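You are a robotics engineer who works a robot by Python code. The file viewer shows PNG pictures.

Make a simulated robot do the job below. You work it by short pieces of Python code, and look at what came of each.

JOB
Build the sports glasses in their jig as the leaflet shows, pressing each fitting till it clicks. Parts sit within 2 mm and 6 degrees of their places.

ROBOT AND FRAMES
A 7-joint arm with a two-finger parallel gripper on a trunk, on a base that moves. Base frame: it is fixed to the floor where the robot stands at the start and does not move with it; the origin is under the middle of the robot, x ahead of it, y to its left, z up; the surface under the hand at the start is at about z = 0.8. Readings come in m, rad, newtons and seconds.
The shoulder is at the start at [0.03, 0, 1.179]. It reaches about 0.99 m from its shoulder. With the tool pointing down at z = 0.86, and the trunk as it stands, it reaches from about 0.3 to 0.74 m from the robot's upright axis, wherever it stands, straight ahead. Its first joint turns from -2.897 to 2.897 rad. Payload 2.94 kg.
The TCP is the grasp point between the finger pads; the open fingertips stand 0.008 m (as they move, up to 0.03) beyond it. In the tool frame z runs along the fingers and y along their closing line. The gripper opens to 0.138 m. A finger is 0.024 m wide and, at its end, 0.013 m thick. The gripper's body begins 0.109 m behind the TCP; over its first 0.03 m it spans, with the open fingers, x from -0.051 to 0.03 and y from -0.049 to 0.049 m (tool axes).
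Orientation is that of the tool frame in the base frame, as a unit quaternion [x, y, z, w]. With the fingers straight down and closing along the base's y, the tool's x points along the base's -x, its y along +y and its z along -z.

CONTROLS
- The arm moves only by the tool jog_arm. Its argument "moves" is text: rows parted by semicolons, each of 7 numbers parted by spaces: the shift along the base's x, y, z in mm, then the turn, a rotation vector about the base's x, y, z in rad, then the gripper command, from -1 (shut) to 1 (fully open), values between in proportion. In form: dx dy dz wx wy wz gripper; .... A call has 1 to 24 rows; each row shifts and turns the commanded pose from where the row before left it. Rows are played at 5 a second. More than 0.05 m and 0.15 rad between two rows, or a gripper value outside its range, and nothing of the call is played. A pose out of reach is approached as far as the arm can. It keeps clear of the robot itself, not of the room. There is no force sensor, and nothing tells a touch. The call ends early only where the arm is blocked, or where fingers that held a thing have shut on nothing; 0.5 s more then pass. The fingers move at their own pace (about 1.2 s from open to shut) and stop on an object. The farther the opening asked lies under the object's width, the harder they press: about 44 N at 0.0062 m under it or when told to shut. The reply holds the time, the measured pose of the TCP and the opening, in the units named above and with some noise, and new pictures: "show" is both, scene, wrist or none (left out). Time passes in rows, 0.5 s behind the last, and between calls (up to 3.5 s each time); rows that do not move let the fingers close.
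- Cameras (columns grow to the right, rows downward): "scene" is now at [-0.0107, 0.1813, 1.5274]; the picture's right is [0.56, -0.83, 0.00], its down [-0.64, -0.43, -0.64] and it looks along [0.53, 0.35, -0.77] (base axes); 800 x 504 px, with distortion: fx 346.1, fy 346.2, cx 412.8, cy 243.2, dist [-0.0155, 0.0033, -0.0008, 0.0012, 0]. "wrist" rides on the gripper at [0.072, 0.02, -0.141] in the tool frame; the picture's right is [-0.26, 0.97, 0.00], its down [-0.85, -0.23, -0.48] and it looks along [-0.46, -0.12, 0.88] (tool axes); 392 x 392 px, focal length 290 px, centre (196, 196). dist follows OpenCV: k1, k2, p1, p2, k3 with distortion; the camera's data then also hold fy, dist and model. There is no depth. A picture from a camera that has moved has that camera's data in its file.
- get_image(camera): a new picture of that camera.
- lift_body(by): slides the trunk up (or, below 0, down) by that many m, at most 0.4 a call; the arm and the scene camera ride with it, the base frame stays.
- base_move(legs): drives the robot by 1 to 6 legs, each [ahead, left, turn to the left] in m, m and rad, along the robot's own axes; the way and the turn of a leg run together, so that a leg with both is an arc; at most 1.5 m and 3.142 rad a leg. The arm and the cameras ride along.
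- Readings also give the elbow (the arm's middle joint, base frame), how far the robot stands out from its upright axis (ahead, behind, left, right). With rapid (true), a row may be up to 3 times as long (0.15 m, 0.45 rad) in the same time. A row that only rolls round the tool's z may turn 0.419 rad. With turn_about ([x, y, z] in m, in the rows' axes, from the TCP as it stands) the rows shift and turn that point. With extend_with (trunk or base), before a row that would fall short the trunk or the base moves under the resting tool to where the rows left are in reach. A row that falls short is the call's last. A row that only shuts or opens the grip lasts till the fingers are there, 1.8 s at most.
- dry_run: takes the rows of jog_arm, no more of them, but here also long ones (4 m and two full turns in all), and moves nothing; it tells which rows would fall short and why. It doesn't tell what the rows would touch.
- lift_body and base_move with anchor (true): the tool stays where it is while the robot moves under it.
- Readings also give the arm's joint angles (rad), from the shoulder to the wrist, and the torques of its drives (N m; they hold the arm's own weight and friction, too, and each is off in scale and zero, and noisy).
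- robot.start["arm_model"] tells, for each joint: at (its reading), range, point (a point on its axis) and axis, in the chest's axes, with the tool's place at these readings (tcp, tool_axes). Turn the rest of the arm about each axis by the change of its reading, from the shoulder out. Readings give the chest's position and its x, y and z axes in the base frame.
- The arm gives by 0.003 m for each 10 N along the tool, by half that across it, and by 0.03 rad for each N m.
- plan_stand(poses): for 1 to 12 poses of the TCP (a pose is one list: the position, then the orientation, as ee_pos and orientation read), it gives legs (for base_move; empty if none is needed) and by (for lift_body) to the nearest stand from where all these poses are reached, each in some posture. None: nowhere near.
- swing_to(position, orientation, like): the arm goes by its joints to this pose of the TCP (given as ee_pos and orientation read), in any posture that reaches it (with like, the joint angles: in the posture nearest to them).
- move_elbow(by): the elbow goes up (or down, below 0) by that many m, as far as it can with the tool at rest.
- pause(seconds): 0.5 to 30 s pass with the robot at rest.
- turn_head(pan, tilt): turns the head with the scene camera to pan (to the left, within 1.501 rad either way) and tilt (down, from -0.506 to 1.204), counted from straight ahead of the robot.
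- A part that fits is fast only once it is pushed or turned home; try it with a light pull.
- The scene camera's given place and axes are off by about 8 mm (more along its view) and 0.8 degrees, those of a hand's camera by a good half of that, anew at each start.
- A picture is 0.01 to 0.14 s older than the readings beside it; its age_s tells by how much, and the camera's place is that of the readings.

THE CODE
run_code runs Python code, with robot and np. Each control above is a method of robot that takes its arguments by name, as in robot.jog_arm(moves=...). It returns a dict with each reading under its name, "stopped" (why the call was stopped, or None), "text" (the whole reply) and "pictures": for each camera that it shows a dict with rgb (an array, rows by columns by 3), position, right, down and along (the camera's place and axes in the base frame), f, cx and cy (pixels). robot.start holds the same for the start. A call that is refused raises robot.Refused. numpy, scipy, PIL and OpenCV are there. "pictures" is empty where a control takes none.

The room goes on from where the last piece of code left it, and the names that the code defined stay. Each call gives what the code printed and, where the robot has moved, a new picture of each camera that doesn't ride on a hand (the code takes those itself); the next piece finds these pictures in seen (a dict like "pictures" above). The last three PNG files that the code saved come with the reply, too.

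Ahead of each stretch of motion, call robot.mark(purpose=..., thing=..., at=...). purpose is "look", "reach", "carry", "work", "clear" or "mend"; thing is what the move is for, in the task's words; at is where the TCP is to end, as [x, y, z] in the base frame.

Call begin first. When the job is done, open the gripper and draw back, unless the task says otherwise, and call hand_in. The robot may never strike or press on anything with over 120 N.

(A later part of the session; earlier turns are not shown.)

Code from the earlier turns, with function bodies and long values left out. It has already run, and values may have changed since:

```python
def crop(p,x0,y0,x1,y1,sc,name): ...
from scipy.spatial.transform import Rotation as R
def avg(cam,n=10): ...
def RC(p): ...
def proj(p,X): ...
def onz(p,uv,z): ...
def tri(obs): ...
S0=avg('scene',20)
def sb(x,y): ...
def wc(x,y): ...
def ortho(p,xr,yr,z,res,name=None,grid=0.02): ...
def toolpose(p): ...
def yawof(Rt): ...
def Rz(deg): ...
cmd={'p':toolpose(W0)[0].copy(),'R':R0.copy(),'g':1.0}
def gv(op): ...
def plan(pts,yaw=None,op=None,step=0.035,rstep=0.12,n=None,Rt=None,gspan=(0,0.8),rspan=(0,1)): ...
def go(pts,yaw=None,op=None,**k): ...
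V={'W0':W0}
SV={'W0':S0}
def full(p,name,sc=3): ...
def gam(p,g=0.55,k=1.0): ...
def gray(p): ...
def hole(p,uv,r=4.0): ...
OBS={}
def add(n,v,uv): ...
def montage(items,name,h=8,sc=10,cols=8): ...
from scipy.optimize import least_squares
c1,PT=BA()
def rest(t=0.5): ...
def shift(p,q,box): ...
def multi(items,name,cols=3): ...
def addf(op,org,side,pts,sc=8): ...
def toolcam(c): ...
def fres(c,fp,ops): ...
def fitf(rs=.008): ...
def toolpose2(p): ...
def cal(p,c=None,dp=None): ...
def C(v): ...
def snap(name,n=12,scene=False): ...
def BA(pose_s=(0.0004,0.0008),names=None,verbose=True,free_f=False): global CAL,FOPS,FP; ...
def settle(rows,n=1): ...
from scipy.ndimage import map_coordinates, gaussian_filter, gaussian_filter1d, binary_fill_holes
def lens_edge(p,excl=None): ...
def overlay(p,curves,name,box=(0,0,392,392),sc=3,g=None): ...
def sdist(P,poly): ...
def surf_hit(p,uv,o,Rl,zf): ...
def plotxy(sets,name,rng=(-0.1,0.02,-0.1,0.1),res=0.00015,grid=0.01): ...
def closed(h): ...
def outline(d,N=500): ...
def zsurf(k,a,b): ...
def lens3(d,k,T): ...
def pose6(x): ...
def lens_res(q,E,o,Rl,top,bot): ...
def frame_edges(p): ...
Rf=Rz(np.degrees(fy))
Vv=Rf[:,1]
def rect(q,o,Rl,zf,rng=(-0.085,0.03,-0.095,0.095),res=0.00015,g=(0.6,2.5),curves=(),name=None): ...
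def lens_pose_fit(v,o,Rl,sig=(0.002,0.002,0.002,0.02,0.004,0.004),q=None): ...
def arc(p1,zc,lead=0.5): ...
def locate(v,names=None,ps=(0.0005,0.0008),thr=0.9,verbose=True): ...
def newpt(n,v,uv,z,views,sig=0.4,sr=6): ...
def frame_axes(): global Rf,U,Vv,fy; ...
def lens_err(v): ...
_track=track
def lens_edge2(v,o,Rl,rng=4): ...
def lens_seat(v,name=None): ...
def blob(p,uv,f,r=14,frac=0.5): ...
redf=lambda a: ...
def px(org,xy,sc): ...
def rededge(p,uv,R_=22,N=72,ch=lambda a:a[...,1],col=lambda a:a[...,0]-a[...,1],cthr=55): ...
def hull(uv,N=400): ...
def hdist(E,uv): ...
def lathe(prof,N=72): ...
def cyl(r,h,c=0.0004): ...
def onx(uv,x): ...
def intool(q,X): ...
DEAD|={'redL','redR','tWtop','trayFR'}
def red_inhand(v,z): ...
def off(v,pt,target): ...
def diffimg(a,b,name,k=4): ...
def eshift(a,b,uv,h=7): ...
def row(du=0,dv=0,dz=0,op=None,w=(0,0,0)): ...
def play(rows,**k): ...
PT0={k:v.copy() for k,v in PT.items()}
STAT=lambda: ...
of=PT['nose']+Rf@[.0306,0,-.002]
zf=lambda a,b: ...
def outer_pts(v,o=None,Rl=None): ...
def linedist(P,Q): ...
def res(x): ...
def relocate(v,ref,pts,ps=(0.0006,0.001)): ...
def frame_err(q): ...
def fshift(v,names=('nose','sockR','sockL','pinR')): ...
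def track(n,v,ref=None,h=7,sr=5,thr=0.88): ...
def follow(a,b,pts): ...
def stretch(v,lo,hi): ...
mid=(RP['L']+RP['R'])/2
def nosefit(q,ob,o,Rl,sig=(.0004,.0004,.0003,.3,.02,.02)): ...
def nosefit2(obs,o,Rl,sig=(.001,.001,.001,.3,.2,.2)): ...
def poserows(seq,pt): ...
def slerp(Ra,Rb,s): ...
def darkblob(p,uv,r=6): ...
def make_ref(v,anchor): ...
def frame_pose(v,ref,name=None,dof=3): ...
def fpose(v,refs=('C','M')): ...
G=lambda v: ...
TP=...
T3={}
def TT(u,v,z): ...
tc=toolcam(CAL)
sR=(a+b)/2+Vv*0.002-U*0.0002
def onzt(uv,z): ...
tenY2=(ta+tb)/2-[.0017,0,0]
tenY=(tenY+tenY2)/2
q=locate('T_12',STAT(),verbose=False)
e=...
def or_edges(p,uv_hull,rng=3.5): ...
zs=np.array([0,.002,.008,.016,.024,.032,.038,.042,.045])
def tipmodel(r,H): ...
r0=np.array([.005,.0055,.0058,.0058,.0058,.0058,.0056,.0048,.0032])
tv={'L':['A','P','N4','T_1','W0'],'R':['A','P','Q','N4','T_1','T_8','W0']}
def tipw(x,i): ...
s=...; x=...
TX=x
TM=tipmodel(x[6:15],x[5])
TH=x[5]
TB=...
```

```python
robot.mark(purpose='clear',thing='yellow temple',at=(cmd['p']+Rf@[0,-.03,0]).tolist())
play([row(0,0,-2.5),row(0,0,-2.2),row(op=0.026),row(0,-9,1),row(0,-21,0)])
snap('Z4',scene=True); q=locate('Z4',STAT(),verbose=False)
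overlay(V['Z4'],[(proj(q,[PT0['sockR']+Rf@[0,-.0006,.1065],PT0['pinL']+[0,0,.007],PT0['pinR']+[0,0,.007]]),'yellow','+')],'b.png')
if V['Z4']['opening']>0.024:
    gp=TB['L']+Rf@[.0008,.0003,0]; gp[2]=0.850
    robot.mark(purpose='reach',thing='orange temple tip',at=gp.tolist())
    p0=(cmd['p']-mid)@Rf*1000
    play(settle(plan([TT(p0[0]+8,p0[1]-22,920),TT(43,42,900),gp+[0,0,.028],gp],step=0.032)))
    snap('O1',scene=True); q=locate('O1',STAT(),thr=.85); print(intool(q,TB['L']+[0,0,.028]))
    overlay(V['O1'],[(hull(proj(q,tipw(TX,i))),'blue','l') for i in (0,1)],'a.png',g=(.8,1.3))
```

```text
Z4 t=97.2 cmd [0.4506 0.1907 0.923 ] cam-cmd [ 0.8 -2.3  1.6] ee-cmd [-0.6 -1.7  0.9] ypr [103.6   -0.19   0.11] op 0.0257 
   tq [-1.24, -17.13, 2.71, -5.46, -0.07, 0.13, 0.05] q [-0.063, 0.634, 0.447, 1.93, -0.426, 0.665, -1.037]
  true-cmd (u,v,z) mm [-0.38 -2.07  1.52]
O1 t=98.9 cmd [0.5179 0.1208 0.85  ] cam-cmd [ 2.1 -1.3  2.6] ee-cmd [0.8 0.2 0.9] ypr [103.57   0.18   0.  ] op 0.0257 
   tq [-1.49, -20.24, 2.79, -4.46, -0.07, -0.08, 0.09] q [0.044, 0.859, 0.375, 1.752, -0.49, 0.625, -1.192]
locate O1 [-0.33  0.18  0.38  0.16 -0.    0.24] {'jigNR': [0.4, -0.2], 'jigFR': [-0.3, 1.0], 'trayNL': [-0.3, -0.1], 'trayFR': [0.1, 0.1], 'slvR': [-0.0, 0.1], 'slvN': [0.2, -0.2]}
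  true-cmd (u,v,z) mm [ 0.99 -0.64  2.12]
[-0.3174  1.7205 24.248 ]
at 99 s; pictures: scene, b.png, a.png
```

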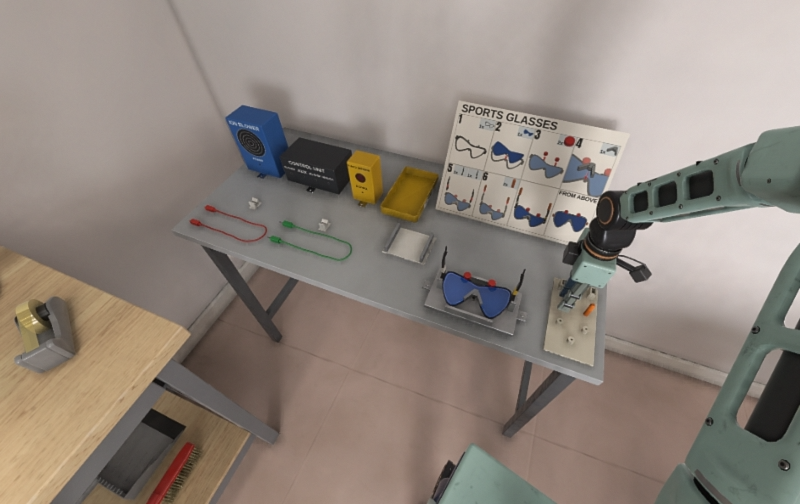

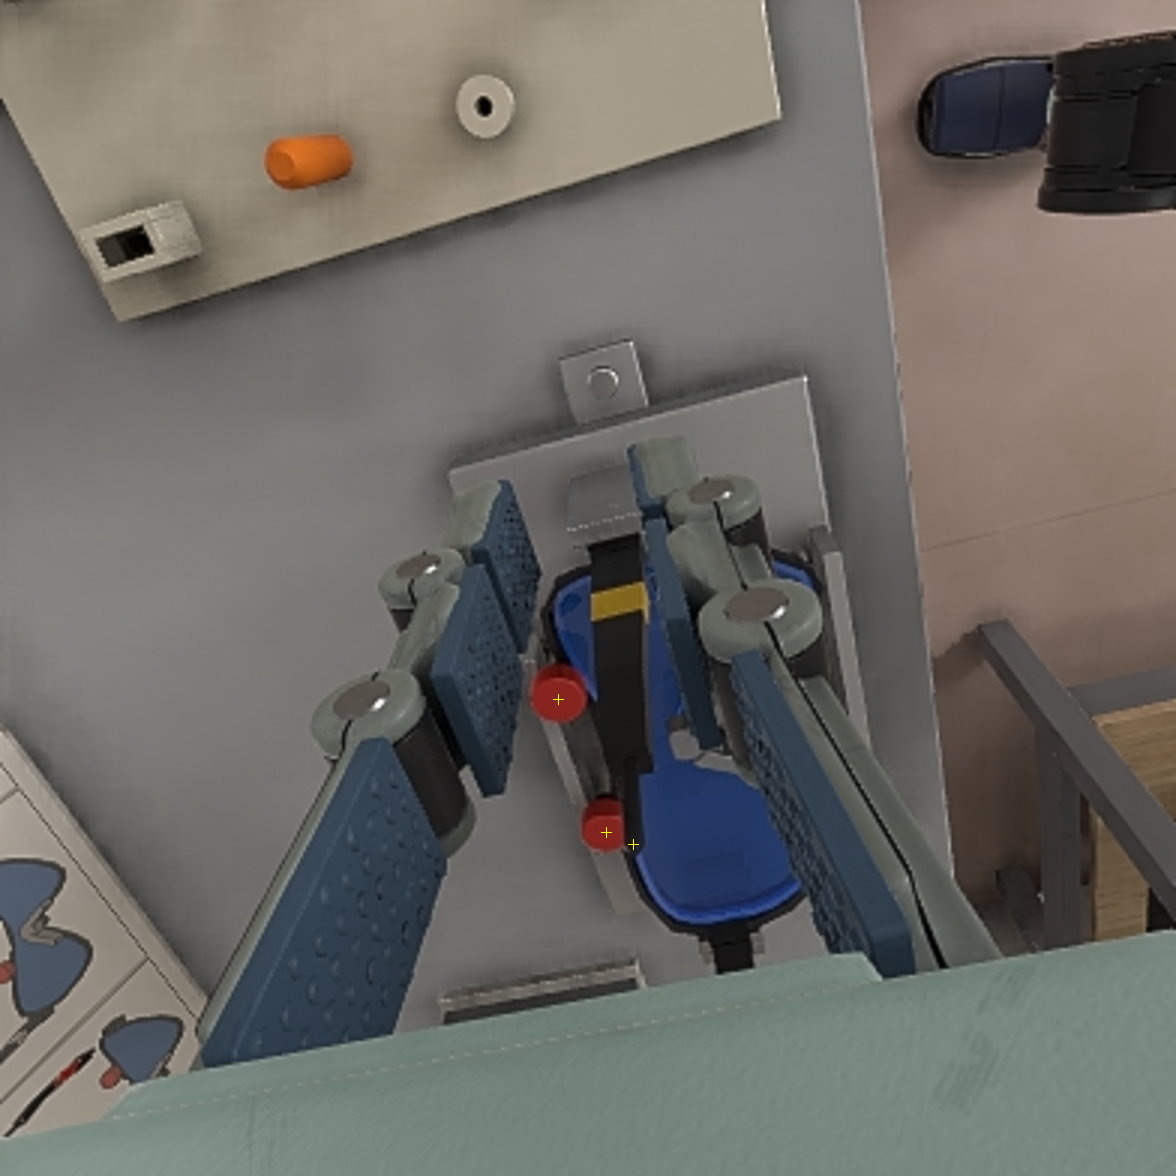

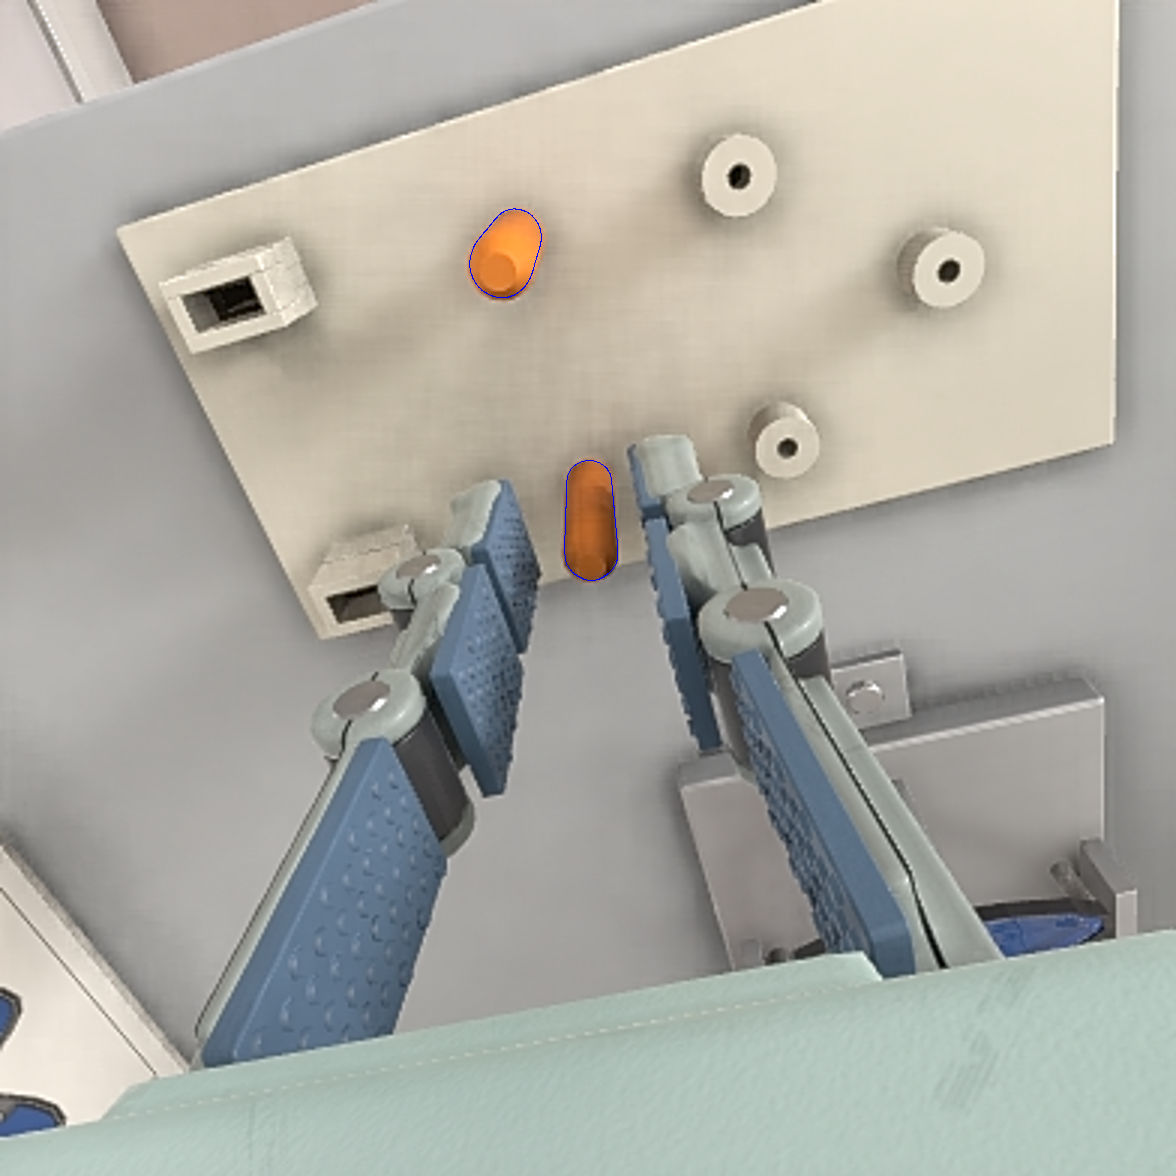

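```python
play([row(-1.3,.2,0,op=0.02),row(op=0.013),row(op=0.0)])
snap('O2'); q=locate('O2',STAT(),thr=.85,verbose=False); print(intool(q,TB['L']+[0,0,.028]))
zb=intool(q,TB['L'])[2]/1000
PINL=PT0['sockL']+Rf@[0,.0006,.1075]; PINR=PT0['sockR']+Rf@[0,-.0006,.1075]
if 0.007<V['O2']['opening']<0.012:
    hp=PINL+Rf@[.0003,0,zb+.020]
    robot.mark(purpose='carry',thing='orange temple tip',at=[hp[0],hp[1],0.989])
    p0=cmd['p'].copy(); h=(hp-mid)@Rf*1000
    play(settle(plan([p0+[0,0,.03],p0+[0,0,.07],TT(43,55,990),TT(28,140,1030),TT(h[0]+2,h[1]-25,h[2]+7),hp],step=0.036)))
    snap('O3',n=25,scene=True); q=locate('O3',STAT())
    overlay(V['O3'],[(proj(q,[PINL,PINL-[0,0,.022]]),'yellow','+')],'a.png')
    multi([(gam(V[v],.6,1.5),(170,100,220,200),9) for v in ['O2','O3']],'b.png',2)
```

```text
O2 t=99.9 cmd [0.5166 0.1207 0.85  ] cam-cmd [ 1.3 -0.4  1.1] ee-cmd [0.8 0.9 0.5] ypr [103.6   -0.05   0.08] op 0.0114 
   tq [-0.75, -19.67, 2.98, -5.0, 0.05, 0.02, 0.01] q [0.04, 0.857, 0.372, 1.761, -0.492, 0.618, -1.187]
  true-cmd (u,v,z) mm [ 0.31 -0.27  1.25]
[ 0.2626 -0.1643 23.3717]
O3 t=103.7 cmd [0.4048 0.3798 1.0294] cam-cmd [-0.4 -0.4  1.4] ee-cmd [ 0.6 -1.3  0.4] ypr [103.58   0.01  -0.08] op 0.0109 
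   tq [-0.35, -19.14, 3.36, -6.55, 0.09, -0.09, -0.01] q [-0.401, 0.628, 0.553, 1.585, -0.368, 1.035, -0.749]
locate O3 [-0.1  -0.18 -0.23 -0.13  0.12  0.01] {'jigFL': [0.3, -0.2], 'jigNL': [0.2, -0.2], 'tabLN': [0.0, -0.1], 'wallNL': [-1.0, 0.4], 'standNL': [0.6, 1.0], 'leafC': [-0.2, -0.6]}
  true-cmd (u,v,z) mm [-0.25 -0.98  0.68]
at 104 s; pictures: scene, a.png, b.png
```

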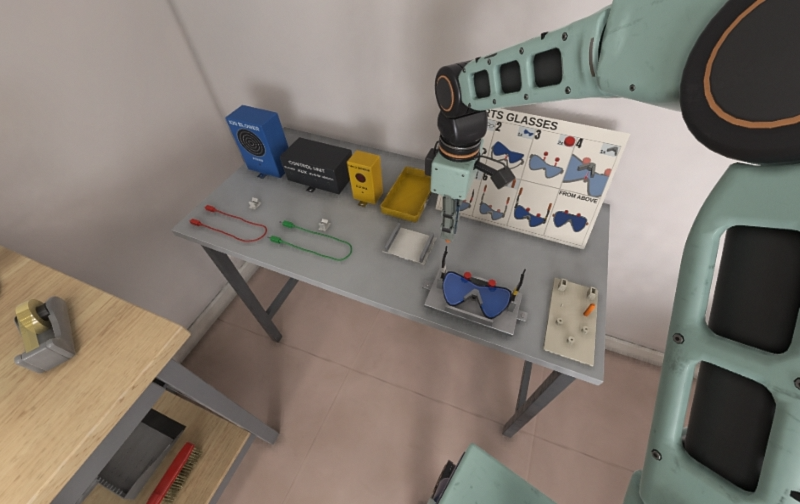

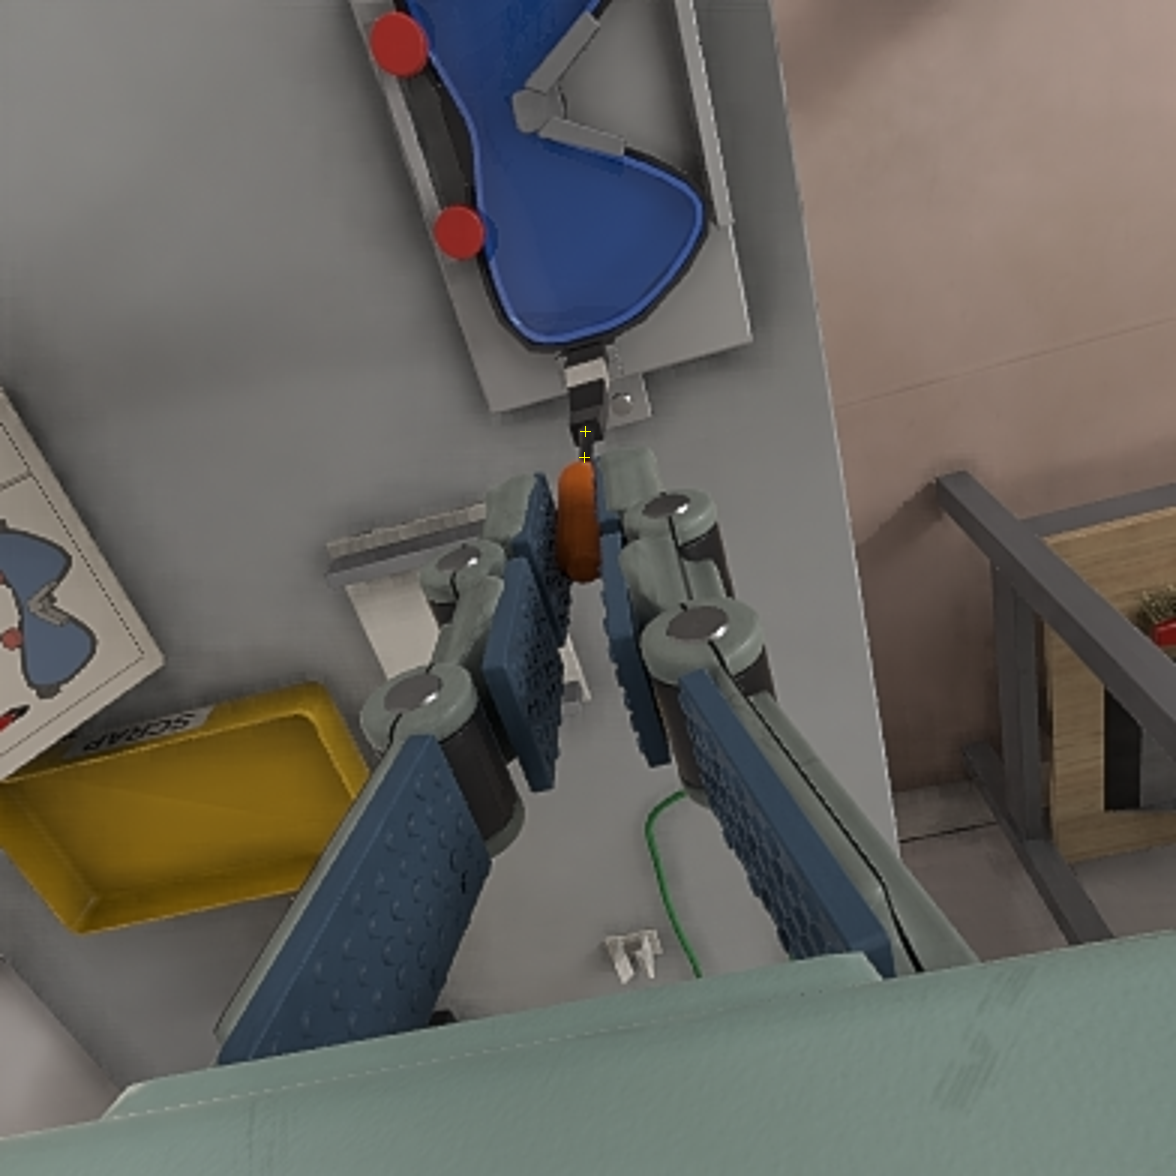

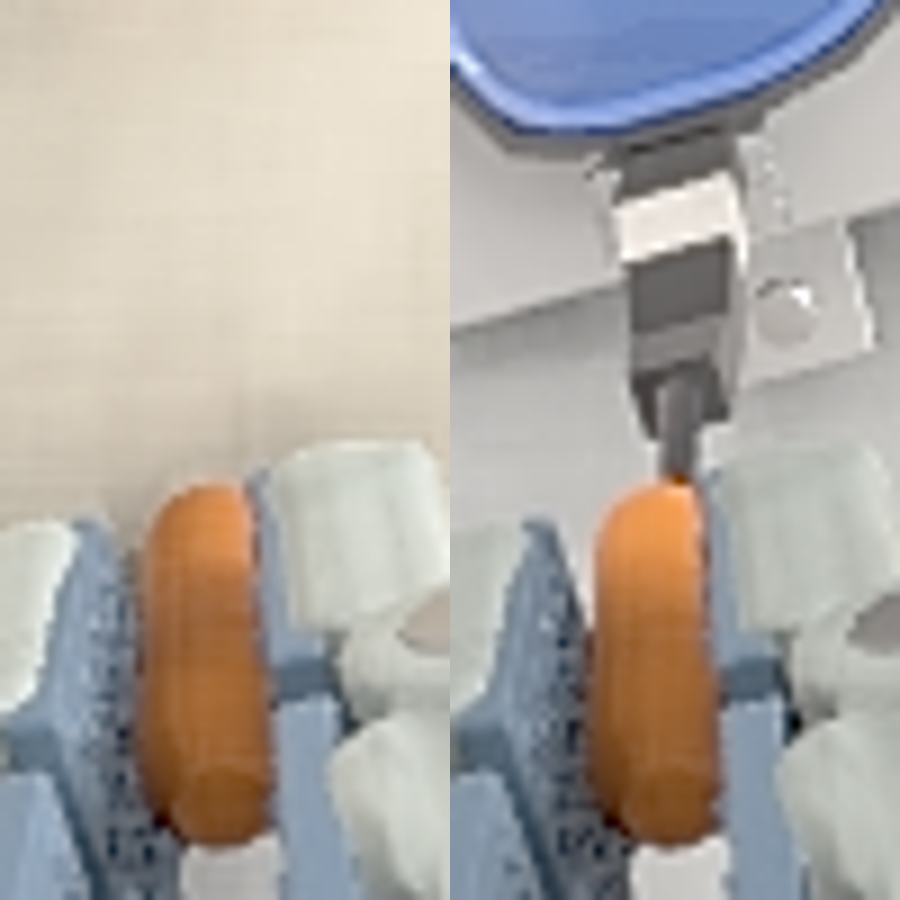

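```python
tf={'to_fr':(118,688),'to_nr':(259,657),'to_nl':(288,752)}
for n,xy in tf.items():
    ob=[(C('T_1'),px((170,125),xy,9))]+[(C(v),px(TP[v][0],np.array(TP[v][3][n])-TP[v][2],TP[v][1])) for v in TP if n in TP[v][3]]
    X,e=tri(ob); print(n,((X-mid)@Rf*1000).round(2),np.array(e).tolist())
X,e=tri([(C('T_1'),px((170,125),(198,972),9)),(C('P'),px((5,155),(63,672),6)),(C('A'),px((90,200),(88,657),8.4))]); print('pin end',((X-mid)@Rf*1000).round(2),e)
def tip_edges(p,uv_hull,rng=3):
    a=p['rgb']; c=hull(uv_hull,120); t=np.roll(c,-1,0)-np.roll(c,1,0); t/=np.linalg.norm(t,axis=1,keepdims=True); n=np.c_[t[:,1],-t[:,0]]
    if ((c-c.mean(0))*n).sum()<0: n=-n
    smp=lambda im,P:map_coordinates(im,[P[...,1],P[...,0]],order=3,mode='nearest')
    s=np.arange(-rng,rng+.01,.1); P=c[:,None]+s[None,:,None]*n[:,None]
    pr=smp(gaussian_filter(a[...,0]-a[...,1],.4),P); lev=(pr[:,:5].mean(1)+pr[:,-5:].mean(1))/2; k=(pr<lev[:,None]).argmax(1); E=c+s[k][:,None]*n
    return E[(pr[:,0]-pr[:,-1]>12)&(n[:,0]<.55)&(k>3)]
def tip_inhand(v,zb,x0=(0,0,0,0)):
    def M(x): 
        f=TM[:,2:3]/TH; return np.c_[TM[:,:2]*(1+x[4]/.0053)+x[:2]*(1-f)+x[2:4]*f,zb-TM[:,2]]
    x=np.r_[x0,0.]
    for it in range(2):
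        E=tip_edges(V[v],proj(tc,M(x))); s=least_squares(lambda x:np.r_[hdist(E,proj(tc,M(x)))/.4,x[4]/.0001],x,loss='soft_l1',x_scale=1e-3); x=s.x
    print(v,'tip in hand bottom,top',(x*1000).round(2),round(zb*1000,1),len(E),np.median(abs(s.fun)).round(2)); return np.r_[x[:2],zb]
b1=intool(C('O1'),np.r_[TX[:2],TX[4]])/1000; print('O1 expected',b1*1000)
tip_inhand('O1',b1[2],(b1[0],b1[1],b1[0],b1[1])); tip_inhand('O2',zb); tb=tip_inhand('O3',zb)
q=C('O3')
for zz in (.935,.936,.937): print(zz,(onz(q,[px((170,100),xy,9) for xy in [(182,379),(260,362),(281,417),(198,441)]],zz).mean(0)-PT0['sockL'])@Rf*1000)
print((q['t']+q['Rt']@tb-PT0['sockL'])@Rf*1000)
crop(stretch('O3',10,130),183,115,209,160,24,'a.png')
```

```text
to_fr [104.19  30.86 895.18] [[0.1, 0.2], [-0.0, -0.1], [-0.0, -0.0]]
to_nr [ 95.81  31.09 894.82] [[0.4, -0.2], [-0.5, -0.1], [0.1, 0.2], [0.5, -0.1]]
to_nl [ 96.07  37.77 894.61] [[0.1, 0.0], [-0.3, 0.1], [0.2, -0.1]]
pin end [100.15  34.37 918.8 ] [array([ 0.2, -0.5]), array([-0.1,  0.2]), array([0.1, 0.1])]
O1 expected [-0.2161  1.4239 52.2462]
O1 tip in hand bottom,top [ 0.03  1.66 -0.42  1.55 -0.01] 52.2 71 0.17
O2 tip in hand bottom,top [ 0.29 -0.59  0.27  0.45  0.1 ] 51.4 72 0.32
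O3 tip in hand bottom,top [ 0.53 -0.38  0.38  0.33  0.06] 51.4 72 0.18
0.935 [-0.0356  1.4942 84.4762]
0.936 [-0.1273  1.1795 85.4762]
0.937 [-0.2191  0.8649 86.4762]
[  0.398   -0.9814 128.1763]
at 104 s; pictures: a.png
```

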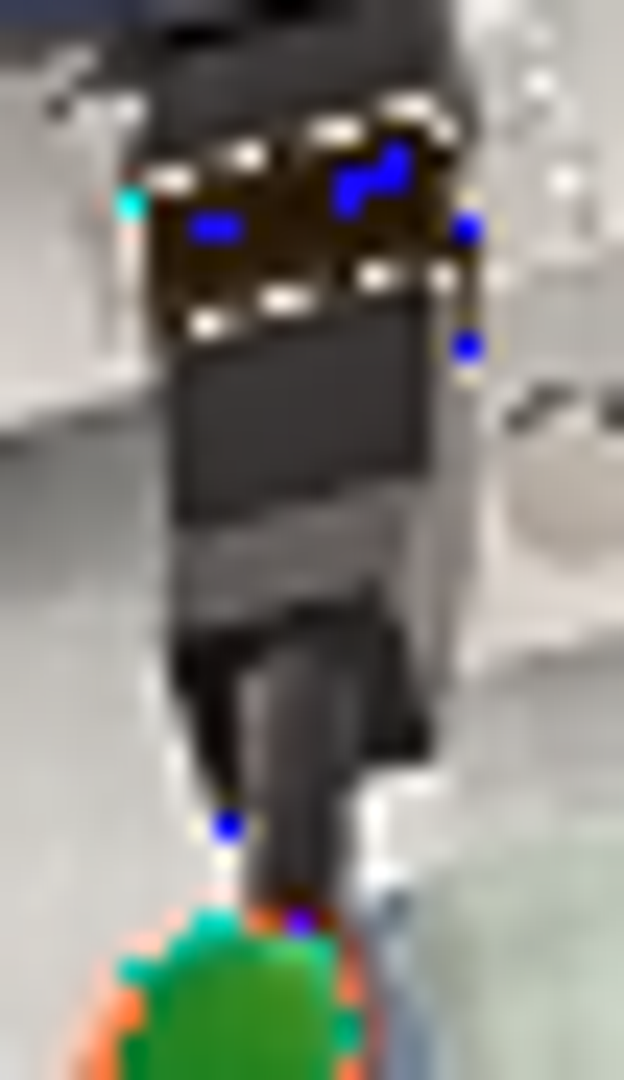

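```python
def stretch(v,lo,hi): return ((V[v]['rgb']-lo)/(hi-lo)*255).clip(0,255)
q=C('O3'); dz=0.0397
for n,xy in {'bt_fr':(171,265),'bt_nr':(279,235),'bb_fr':(160,205),'bb_nr':(275,173),'to_fr':(182,379),'to_nr':(260,360)}.items():
    X=onz(q,px((170,100),xy,9),T3[n][2]+dz); print(n,(((X-PT0['sockL'])-(T3[n]-TT(100.05,33.5,0)))@Rf*1000)[:2].round(2))
pinL=PT0['sockL']+Rf@[0,.00135,0]; pinL[2]=0.9585
e=off('O3',tb+[-.0001,.0002,0],pinL)
play([row(-e[0]*800,-e[1]*1000-.5,-4),row(0,0,-5),row(0,0,-5),row(0,0,-3)])
snap('O4',n=25); q=locate('O4',STAT(),verbose=False); tb=tb+[-.0001,.0002,0]; e=off('O4',tb,pinL)
OBS['_b']={'O3':px((170,100),(222,235),9)}; PT['_b']=onz(C('O3'),OBS['_b']['O3'],0.885); t=_track('_b','O4','O3',10,4,.7); print(t,(onz(q,t[0],.885)-PT['_b'])@Rf*1000); DEAD.add('_b')
multi([(gam(V[v],.6,1.5),(178,112,212,165),18) for v in ['O3','O4']],'b.png',2)
```

```text
bt_fr [0.76 0.82]
bt_nr [0.46 0.84]
bb_fr [0.08 0.18]
bb_nr [0.5  0.56]
to_fr [-0.45  0.92]
to_nr [0.8 1.1]
O3 part - target (u,v,z) mm [ 0.2  -2.23 20.2 ]
O4 t=104.7 cmd [0.4043 0.3814 1.0124] cam-cmd [-0.7 -1.1  2.4] ee-cmd [-0.4 -0.4  1.5] ypr [103.63   0.08   0.1 ] op 0.0109 
   tq [-0.88, -18.73, 3.4, -6.42, -0.04, -0.06, 0.1] q [-0.412, 0.651, 0.543, 1.599, -0.38, 1.0, -0.737]
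  true-cmd (u,v,z) mm [-0.43 -0.44  1.7 ]
O4 part - target (u,v,z) mm [-0.16  0.22  4.22]
(array([192.5861, 127.1874]), np.float64(0.9933877269838526), 'O3') [ 0.2308 -0.2506  0.    ]
at 105 s; pictures: scene, b.png
```

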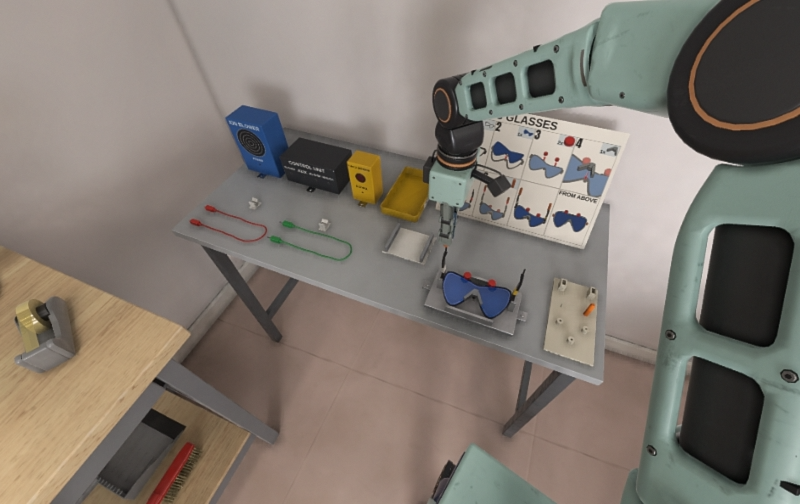

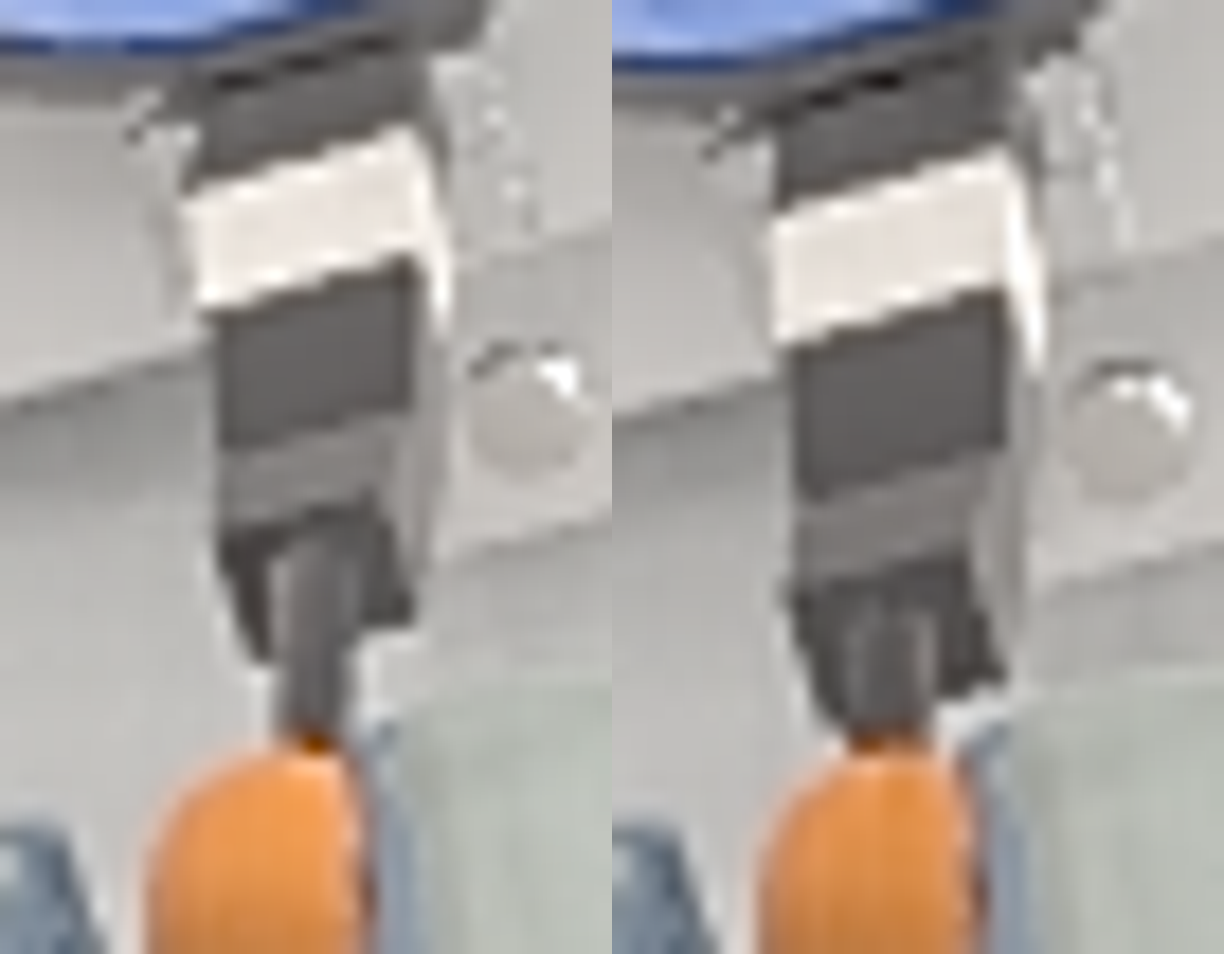

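```python
robot.mark(purpose='work',thing='orange temple tip',at=(cmd['p']+[0,0,-.026]).tolist())
play([row(.15,0,-2),row(0,0,-3),row(0,0,-3),row(0,0,-4)])
snap('O5'); q=locate('O5',STAT(),verbose=False); e=off('O5',tb,pinL); sh=eshift('O4','O5',(193,188),7); print(sh)
t=_track('_b','O5','O3',10,4,.7); mv=(onz(q,t[0],.885)-PT['_b'])@Rf*1000; print('band',mv)
if e[2]<-0.006 and np.linalg.norm(sh)<0.7 and np.linalg.norm(mv)<1.2:
    play([row(0,0,-4),row(0,0,-5),row(0,0,-4),row(0,0,-3),row(0,0,-1.5)])
    snap('O6'); q=locate('O6',STAT(),verbose=False); e=off('O6',tb,pinL); print(eshift('O4','O6',(193,188),7))
multi([(gam(V[v],.6,1.5),(175,112,215,200),11) for v in ['O4','O5','O6'] if v in V],'b.png',3)
```

```text
O5 t=105.9 cmd [0.4044 0.3815 1.0004] cam-cmd [-1.8 -0.8  0.6] ee-cmd [-1.6  0.4  0.8] ypr [103.55   0.05   0.03] op 0.0109 
   tq [-1.11, -19.33, 3.26, -5.97, -0.02, -0.18, 0.06] q [-0.419, 0.667, 0.534, 1.609, -0.391, 0.972, -0.728]
  true-cmd (u,v,z) mm [-1.01 -0.14  0.54]
O5 part - target (u,v,z) mm [-0.56  0.46 -8.93]
[ 0.0138 -0.004 ]
band [-0.1166  0.2123  0.    ]
O6 t=107.1 cmd [0.4044 0.3815 0.9829] cam-cmd [-0.4 -1.9  2.7] ee-cmd [-0.7 -0.3  3.7] ypr [103.5    0.03  -0.05] op 0.0109 
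   tq [-1.21, -14.93, 2.83, -4.59, -0.06, -0.23, 0.06] q [-0.424, 0.689, 0.525, 1.618, -0.403, 0.944, -0.719]
  true-cmd (u,v,z) mm [-0.9  -0.41  3.41]
O6 part - target (u,v,z) mm [ -0.47   0.13 -23.57]
[0.0364 0.0368]
at 107 s; pictures: scene, b.png
```

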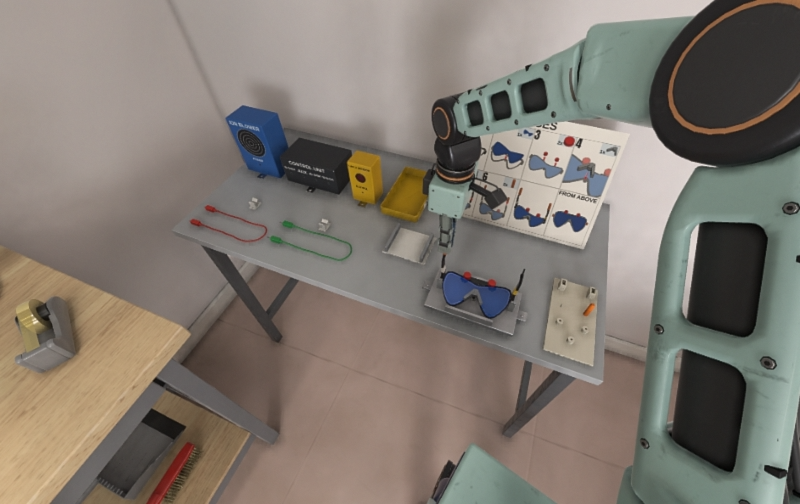

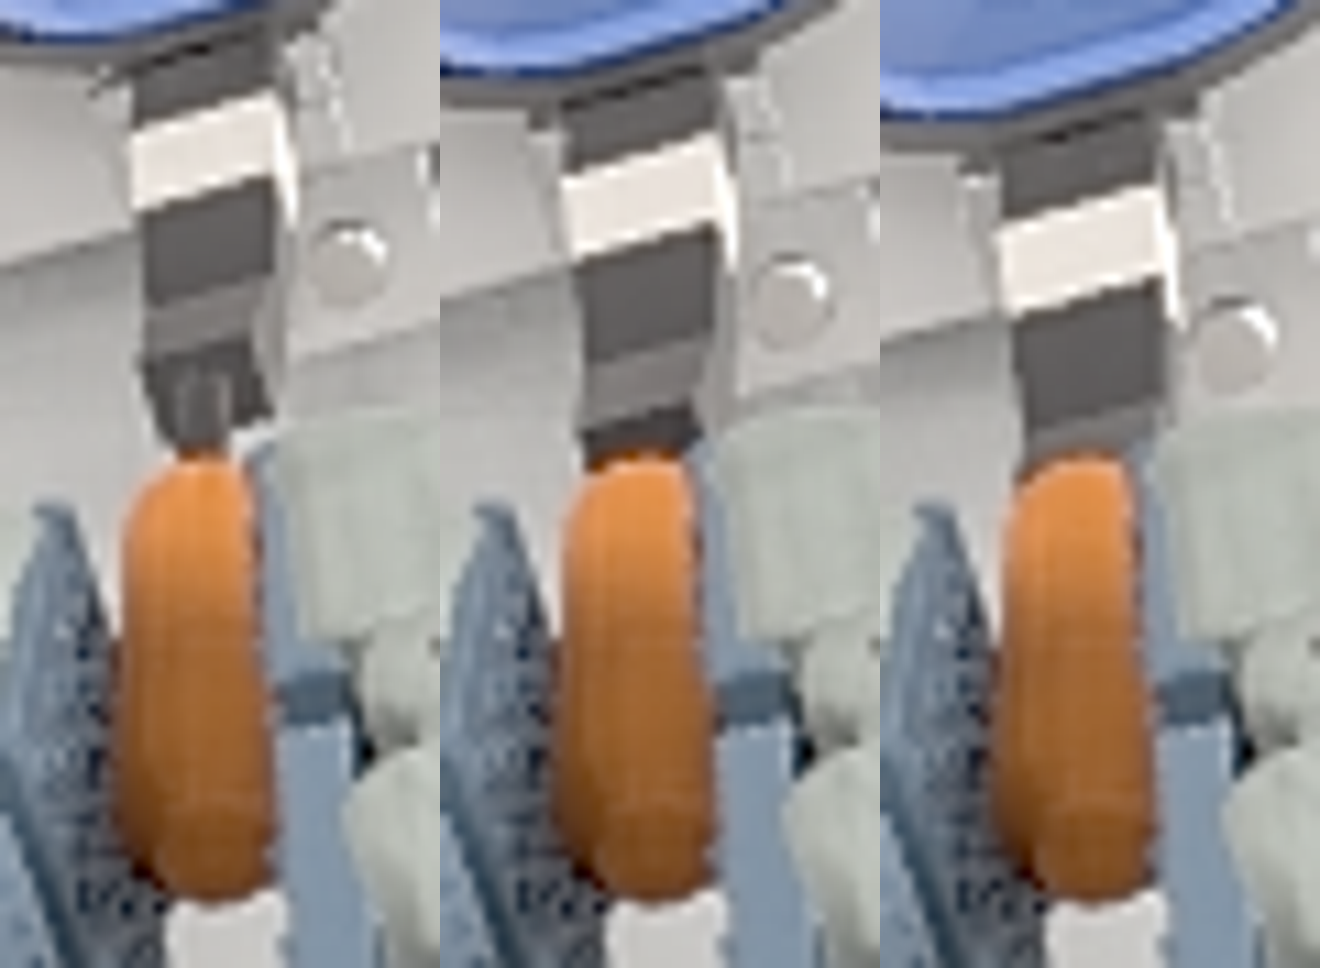

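```python
play([row(0,0,-2.5),row(0,0,-2.2)])
snap('O7'); locate('O7',STAT(),verbose=False); e=off('O7',tb,pinL); print(eshift('O4','O7',(193,188),7))
up=(C('O7')['t'][2]+0.0028-cmd['p'][2])*1000
play([row(0,0,up*.38),row(0,0,up*.36),row(0,0,up*.26)])
snap('O8'); locate('O8',STAT(),verbose=False); e=off('O8',tb,pinL)
follow('O7','O8',[('band',PT['_b'],7),('lobe',of+Rf@[-.074,.046,.007],6),('redL',PT0['pinL']+[0,0,.005],11),('jigFL',PT['jigFL'],7),('jigNL',PT['jigNL'],7)])
diffimg('O7','O8','a.png',3)
```

```text
O7 t=107.7 cmd [0.4044 0.3815 0.9782] cam-cmd [-0.2 -1.4  8.4] ee-cmd [-0.2  0.2  8.2] ypr [103.5   -0.28   0.13] op 0.0109 
   tq [-1.55, -10.02, 0.98, -2.0, -0.03, -0.51, 0.12] q [-0.428, 0.691, 0.524, 1.616, -0.405, 0.942, -0.717]
  true-cmd (u,v,z) mm [-1.08 -0.27  8.14]
O7 part - target (u,v,z) mm [ -0.35   0.35 -23.53]
[-0.159  0.257]
O8 t=108.7 cmd [0.4044 0.3815 0.9891] cam-cmd [-0.6 -1.6  0. ] ee-cmd [-0.4 -0.6  0.1] ypr [103.57   0.02   0.13] op 0.0109 
   tq [-1.09, -19.58, 3.78, -6.2, 0.07, -0.02, 0.03] q [-0.422, 0.682, 0.525, 1.62, -0.4, 0.946, -0.721]
  true-cmd (u,v,z) mm [-0.69 -0.74 -0.16]
O8 part - target (u,v,z) mm [ -0.21  -0.06 -20.89]
   band seen shift [-0.04  0.15] if it stayed [ 0.04 -0.5 ]
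   lobe seen shift [-0.6   0.21] if it stayed [-0.65  0.18]
   redL seen shift [-0.25  0.31] if it stayed [0.19 0.05]
   jigFL seen shift [ 0.01 -0.44] if it stayed [-0.12 -0.41]
   jigNL seen shift [-0.57 -0.28] if it stayed [-0.88 -0.27]
at 109 s; pictures: scene, a.png
```

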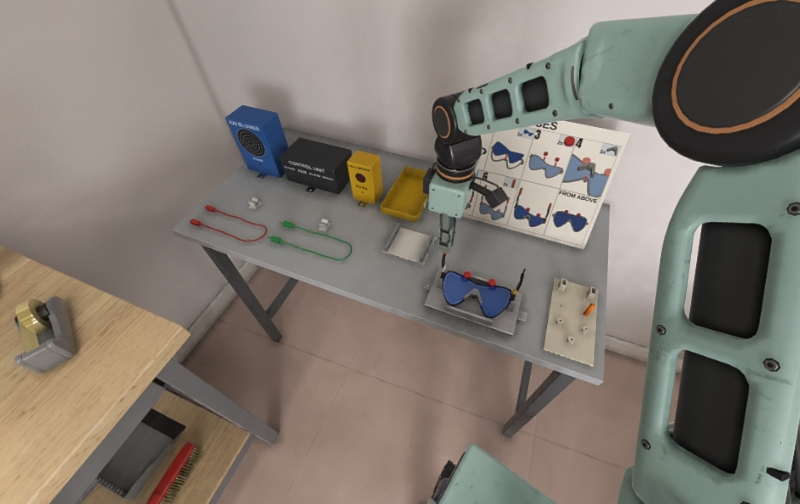

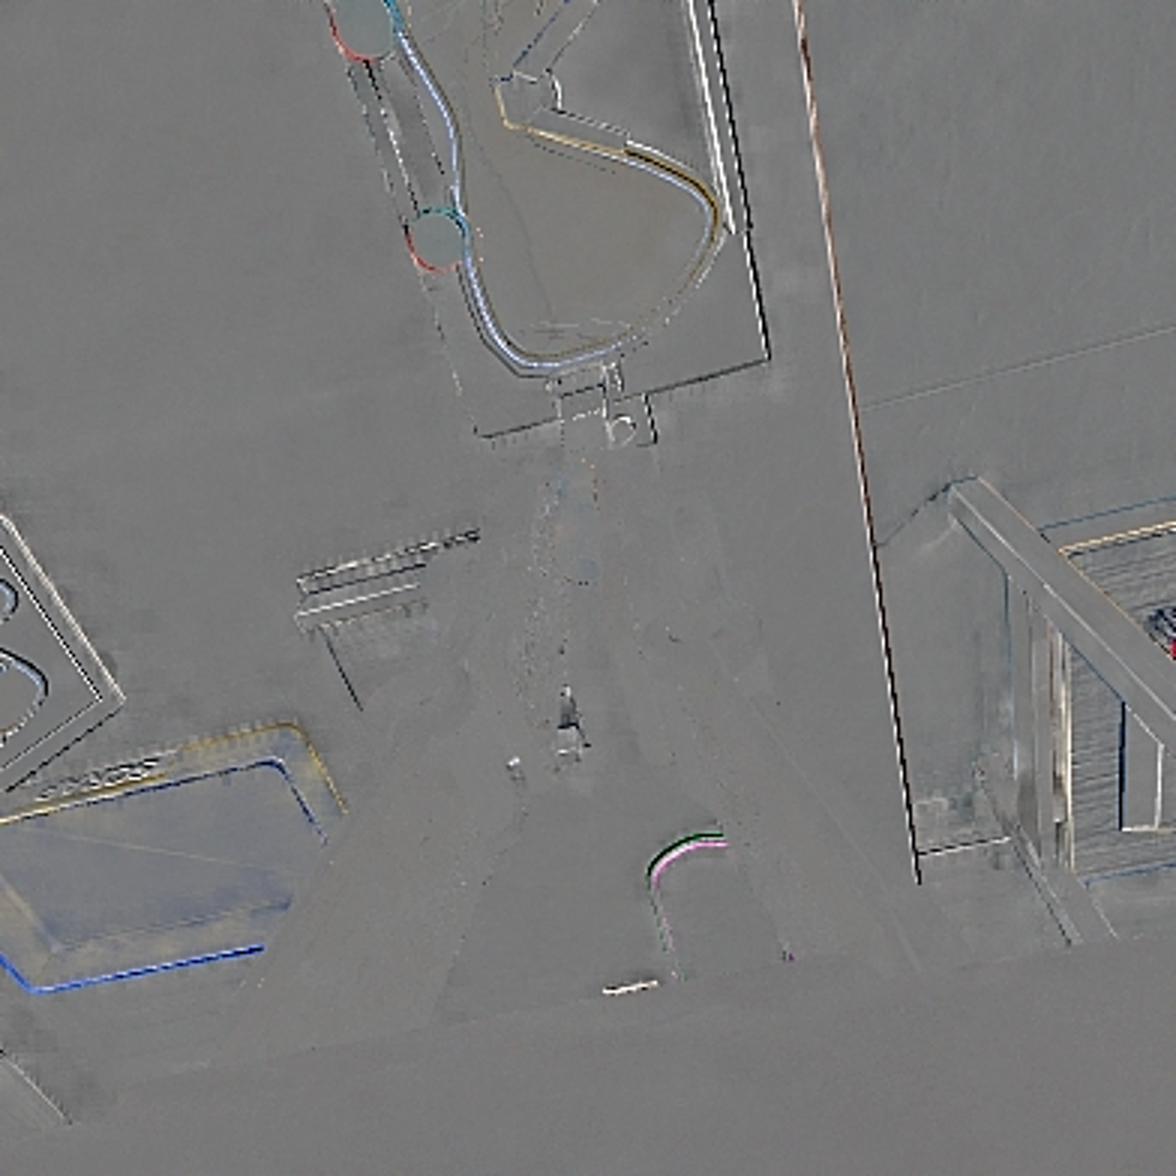

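```python
V['sA']=SV['O3']; V['sB']=avg('scene',20)
def scene_follow(a,b):
    for n,uv,h in [('redL',(467,275),5),('redR',(492,278),5),('left lobe',(452,301),7),('right lobe',(491,314),7),('left end',(446,282),5),('right end',(509,300),5),('jig corner',(513,334),6),('jig corner L',(425,305),6),('stand',(424,262),6)]: print('  ',n,eshift(a,b,uv,h).round(2))
scene_follow('sA','sB'); print('expected for 2.6 mm',proj(S0,PT0['pinL']+[0,0,.0026])-proj(S0,PT0['pinL']))
print('knee',eshift('O7','O8',(194,149),2),eshift('O6','O8',(194,149),2))
multi([(stretch(v,15,110),(183,125,207,165),18) for v in ['O6','O7','O8']],'b.png',3)
```

```text
redL [-0.36 -0.68]
   redR [ 0.04 -0.6 ]
   left lobe [-0.21 -0.22]
   right lobe [-0.09 -0.53]
   left end [-0.04 -0.51]
   right end [-0.08 -0.04]
   jig corner [-0.22 -0.13]
   jig corner L [ 0.04 -0.14]
   stand [0.01 0.03]
expected for 2.6 mm [[ 0.1249 -0.6013]]
knee [ 0.5744 -0.1052] [-0.5171 -0.0212]
at 109 s; pictures: b.png
```

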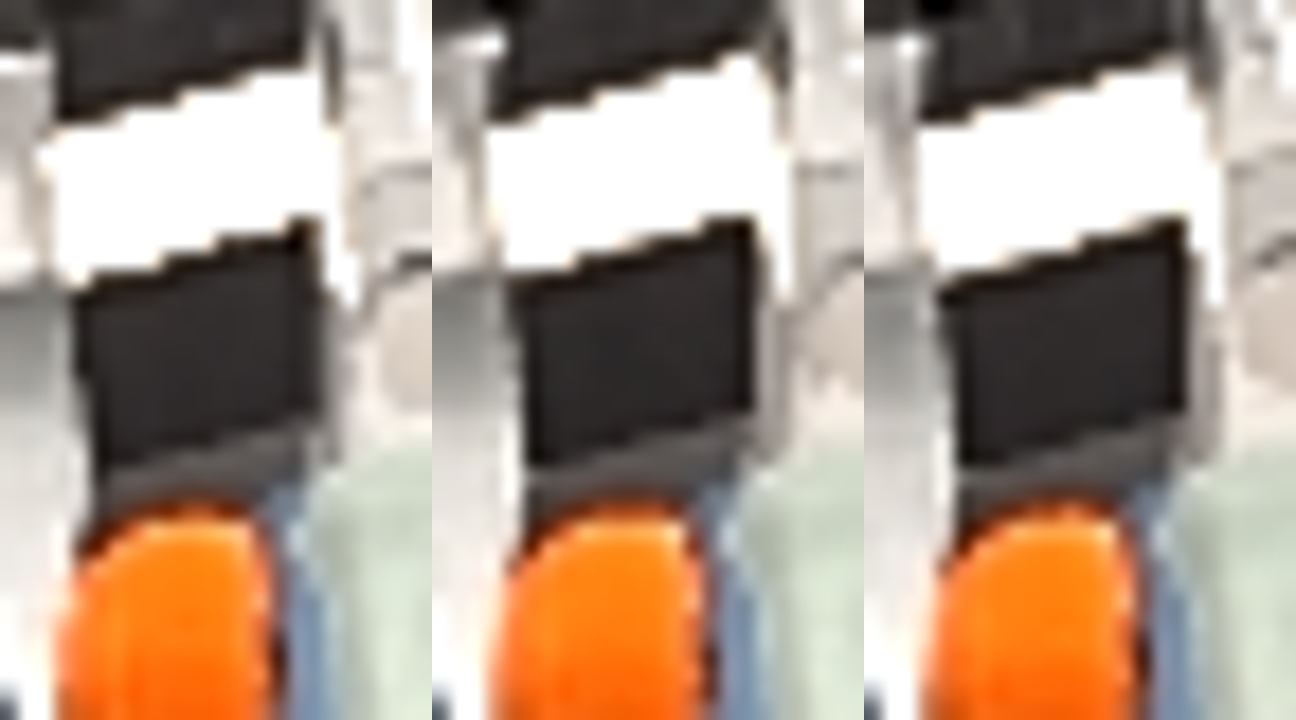

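```python
robot.mark(purpose='clear',thing='orange temple tip',at=(cmd['p']+Rf@[0,-.028,.02]).tolist())
play([row(0,0,-2.2),row(0,0,-2.0),row(op=0.026),row(0,-8,6),row(0,-20,16)])
snap('Z5',scene=True); q=locate('Z5',STAT(),verbose=False); V['sB']=SV['Z5']; scene_follow('sA','sB'); full(V['Z5'],'b.png')
if V['Z5']['opening']>0.024:
    gp=TB['R']+Rf@[.0002,.0004,0]; gp[2]=0.850
    robot.mark(purpose='reach',thing='second orange temple tip',at=gp.tolist())
    play(settle(plan([TT(20,200,1018),TT(40,110,1008),TT(45,20,945),TT(45.4,-24,895),gp+[0,0,.025],gp],step=0.038)))
    snap('O9',scene=True); q=locate('O9',STAT(),thr=.85); print(intool(q,TB['R']+[0,0,.028]))
    overlay(V['O9'],[(hull(proj(q,tipw(TX,1))),'blue','l')],'a.png',g=(.8,1.3))
```

```text
Z5 t=110.3 cmd [0.411  0.3542 1.0069] cam-cmd [-0.6 -2.5  1. ] ee-cmd [ 0.2 -1.1  0.1] ypr [103.55  -0.04   0.17] op 0.0259 
   tq [-1.3, -17.86, 3.14, -6.52, -0.03, 0.09, 0.09] q [-0.351, 0.62, 0.543, 1.669, -0.374, 0.955, -0.78]
  true-cmd (u,v,z) mm [-0.22 -1.62  0.5 ]
   redL [-0.23 -0.1 ]
   redR [-0.19 -0.11]
   left lobe [-0.23 -0.03]
   right lobe [-0.37 -0.19]
   left end [-0.02 -0.13]
   right end [-0.15 -0.05]
   jig corner [-0.22  0.01]
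   jig corner L [ 0.01 -0.06]
   stand [ 0.05 -0.01]
O9 t=113.5 cmd [0.5306 0.0662 0.85  ] cam-cmd [-2.6 -0.1 -0. ] ee-cmd [-1.4  0.7 -1.7] ypr [103.57   0.01   0.04] op 0.0259 
   tq [-1.05, -20.18, 2.4, -3.83, -0.02, -0.05, 0.06] q [0.159, 0.866, 0.384, 1.756, -0.51, 0.62, -1.285]
locate O9 [-0.44 -0.06  0.38  0.4   0.04  0.43] {'jigNR': [0.6, 0.1], 'jigFR': [-0.1, 1.3], 'trayNL': [-0.3, -0.2], 'trayNR': [-0.4, -0.4], 'trayFR': [0.1, -0.0], 'slvR': [0.1, 0.1], 'slvN': [0.2, 0.1]}
  true-cmd (u,v,z) mm [-2.29  0.76 -0.49]
[ 1.1854 -2.0918 21.6256]
at 114 s; pictures: scene, b.png, a.png
```

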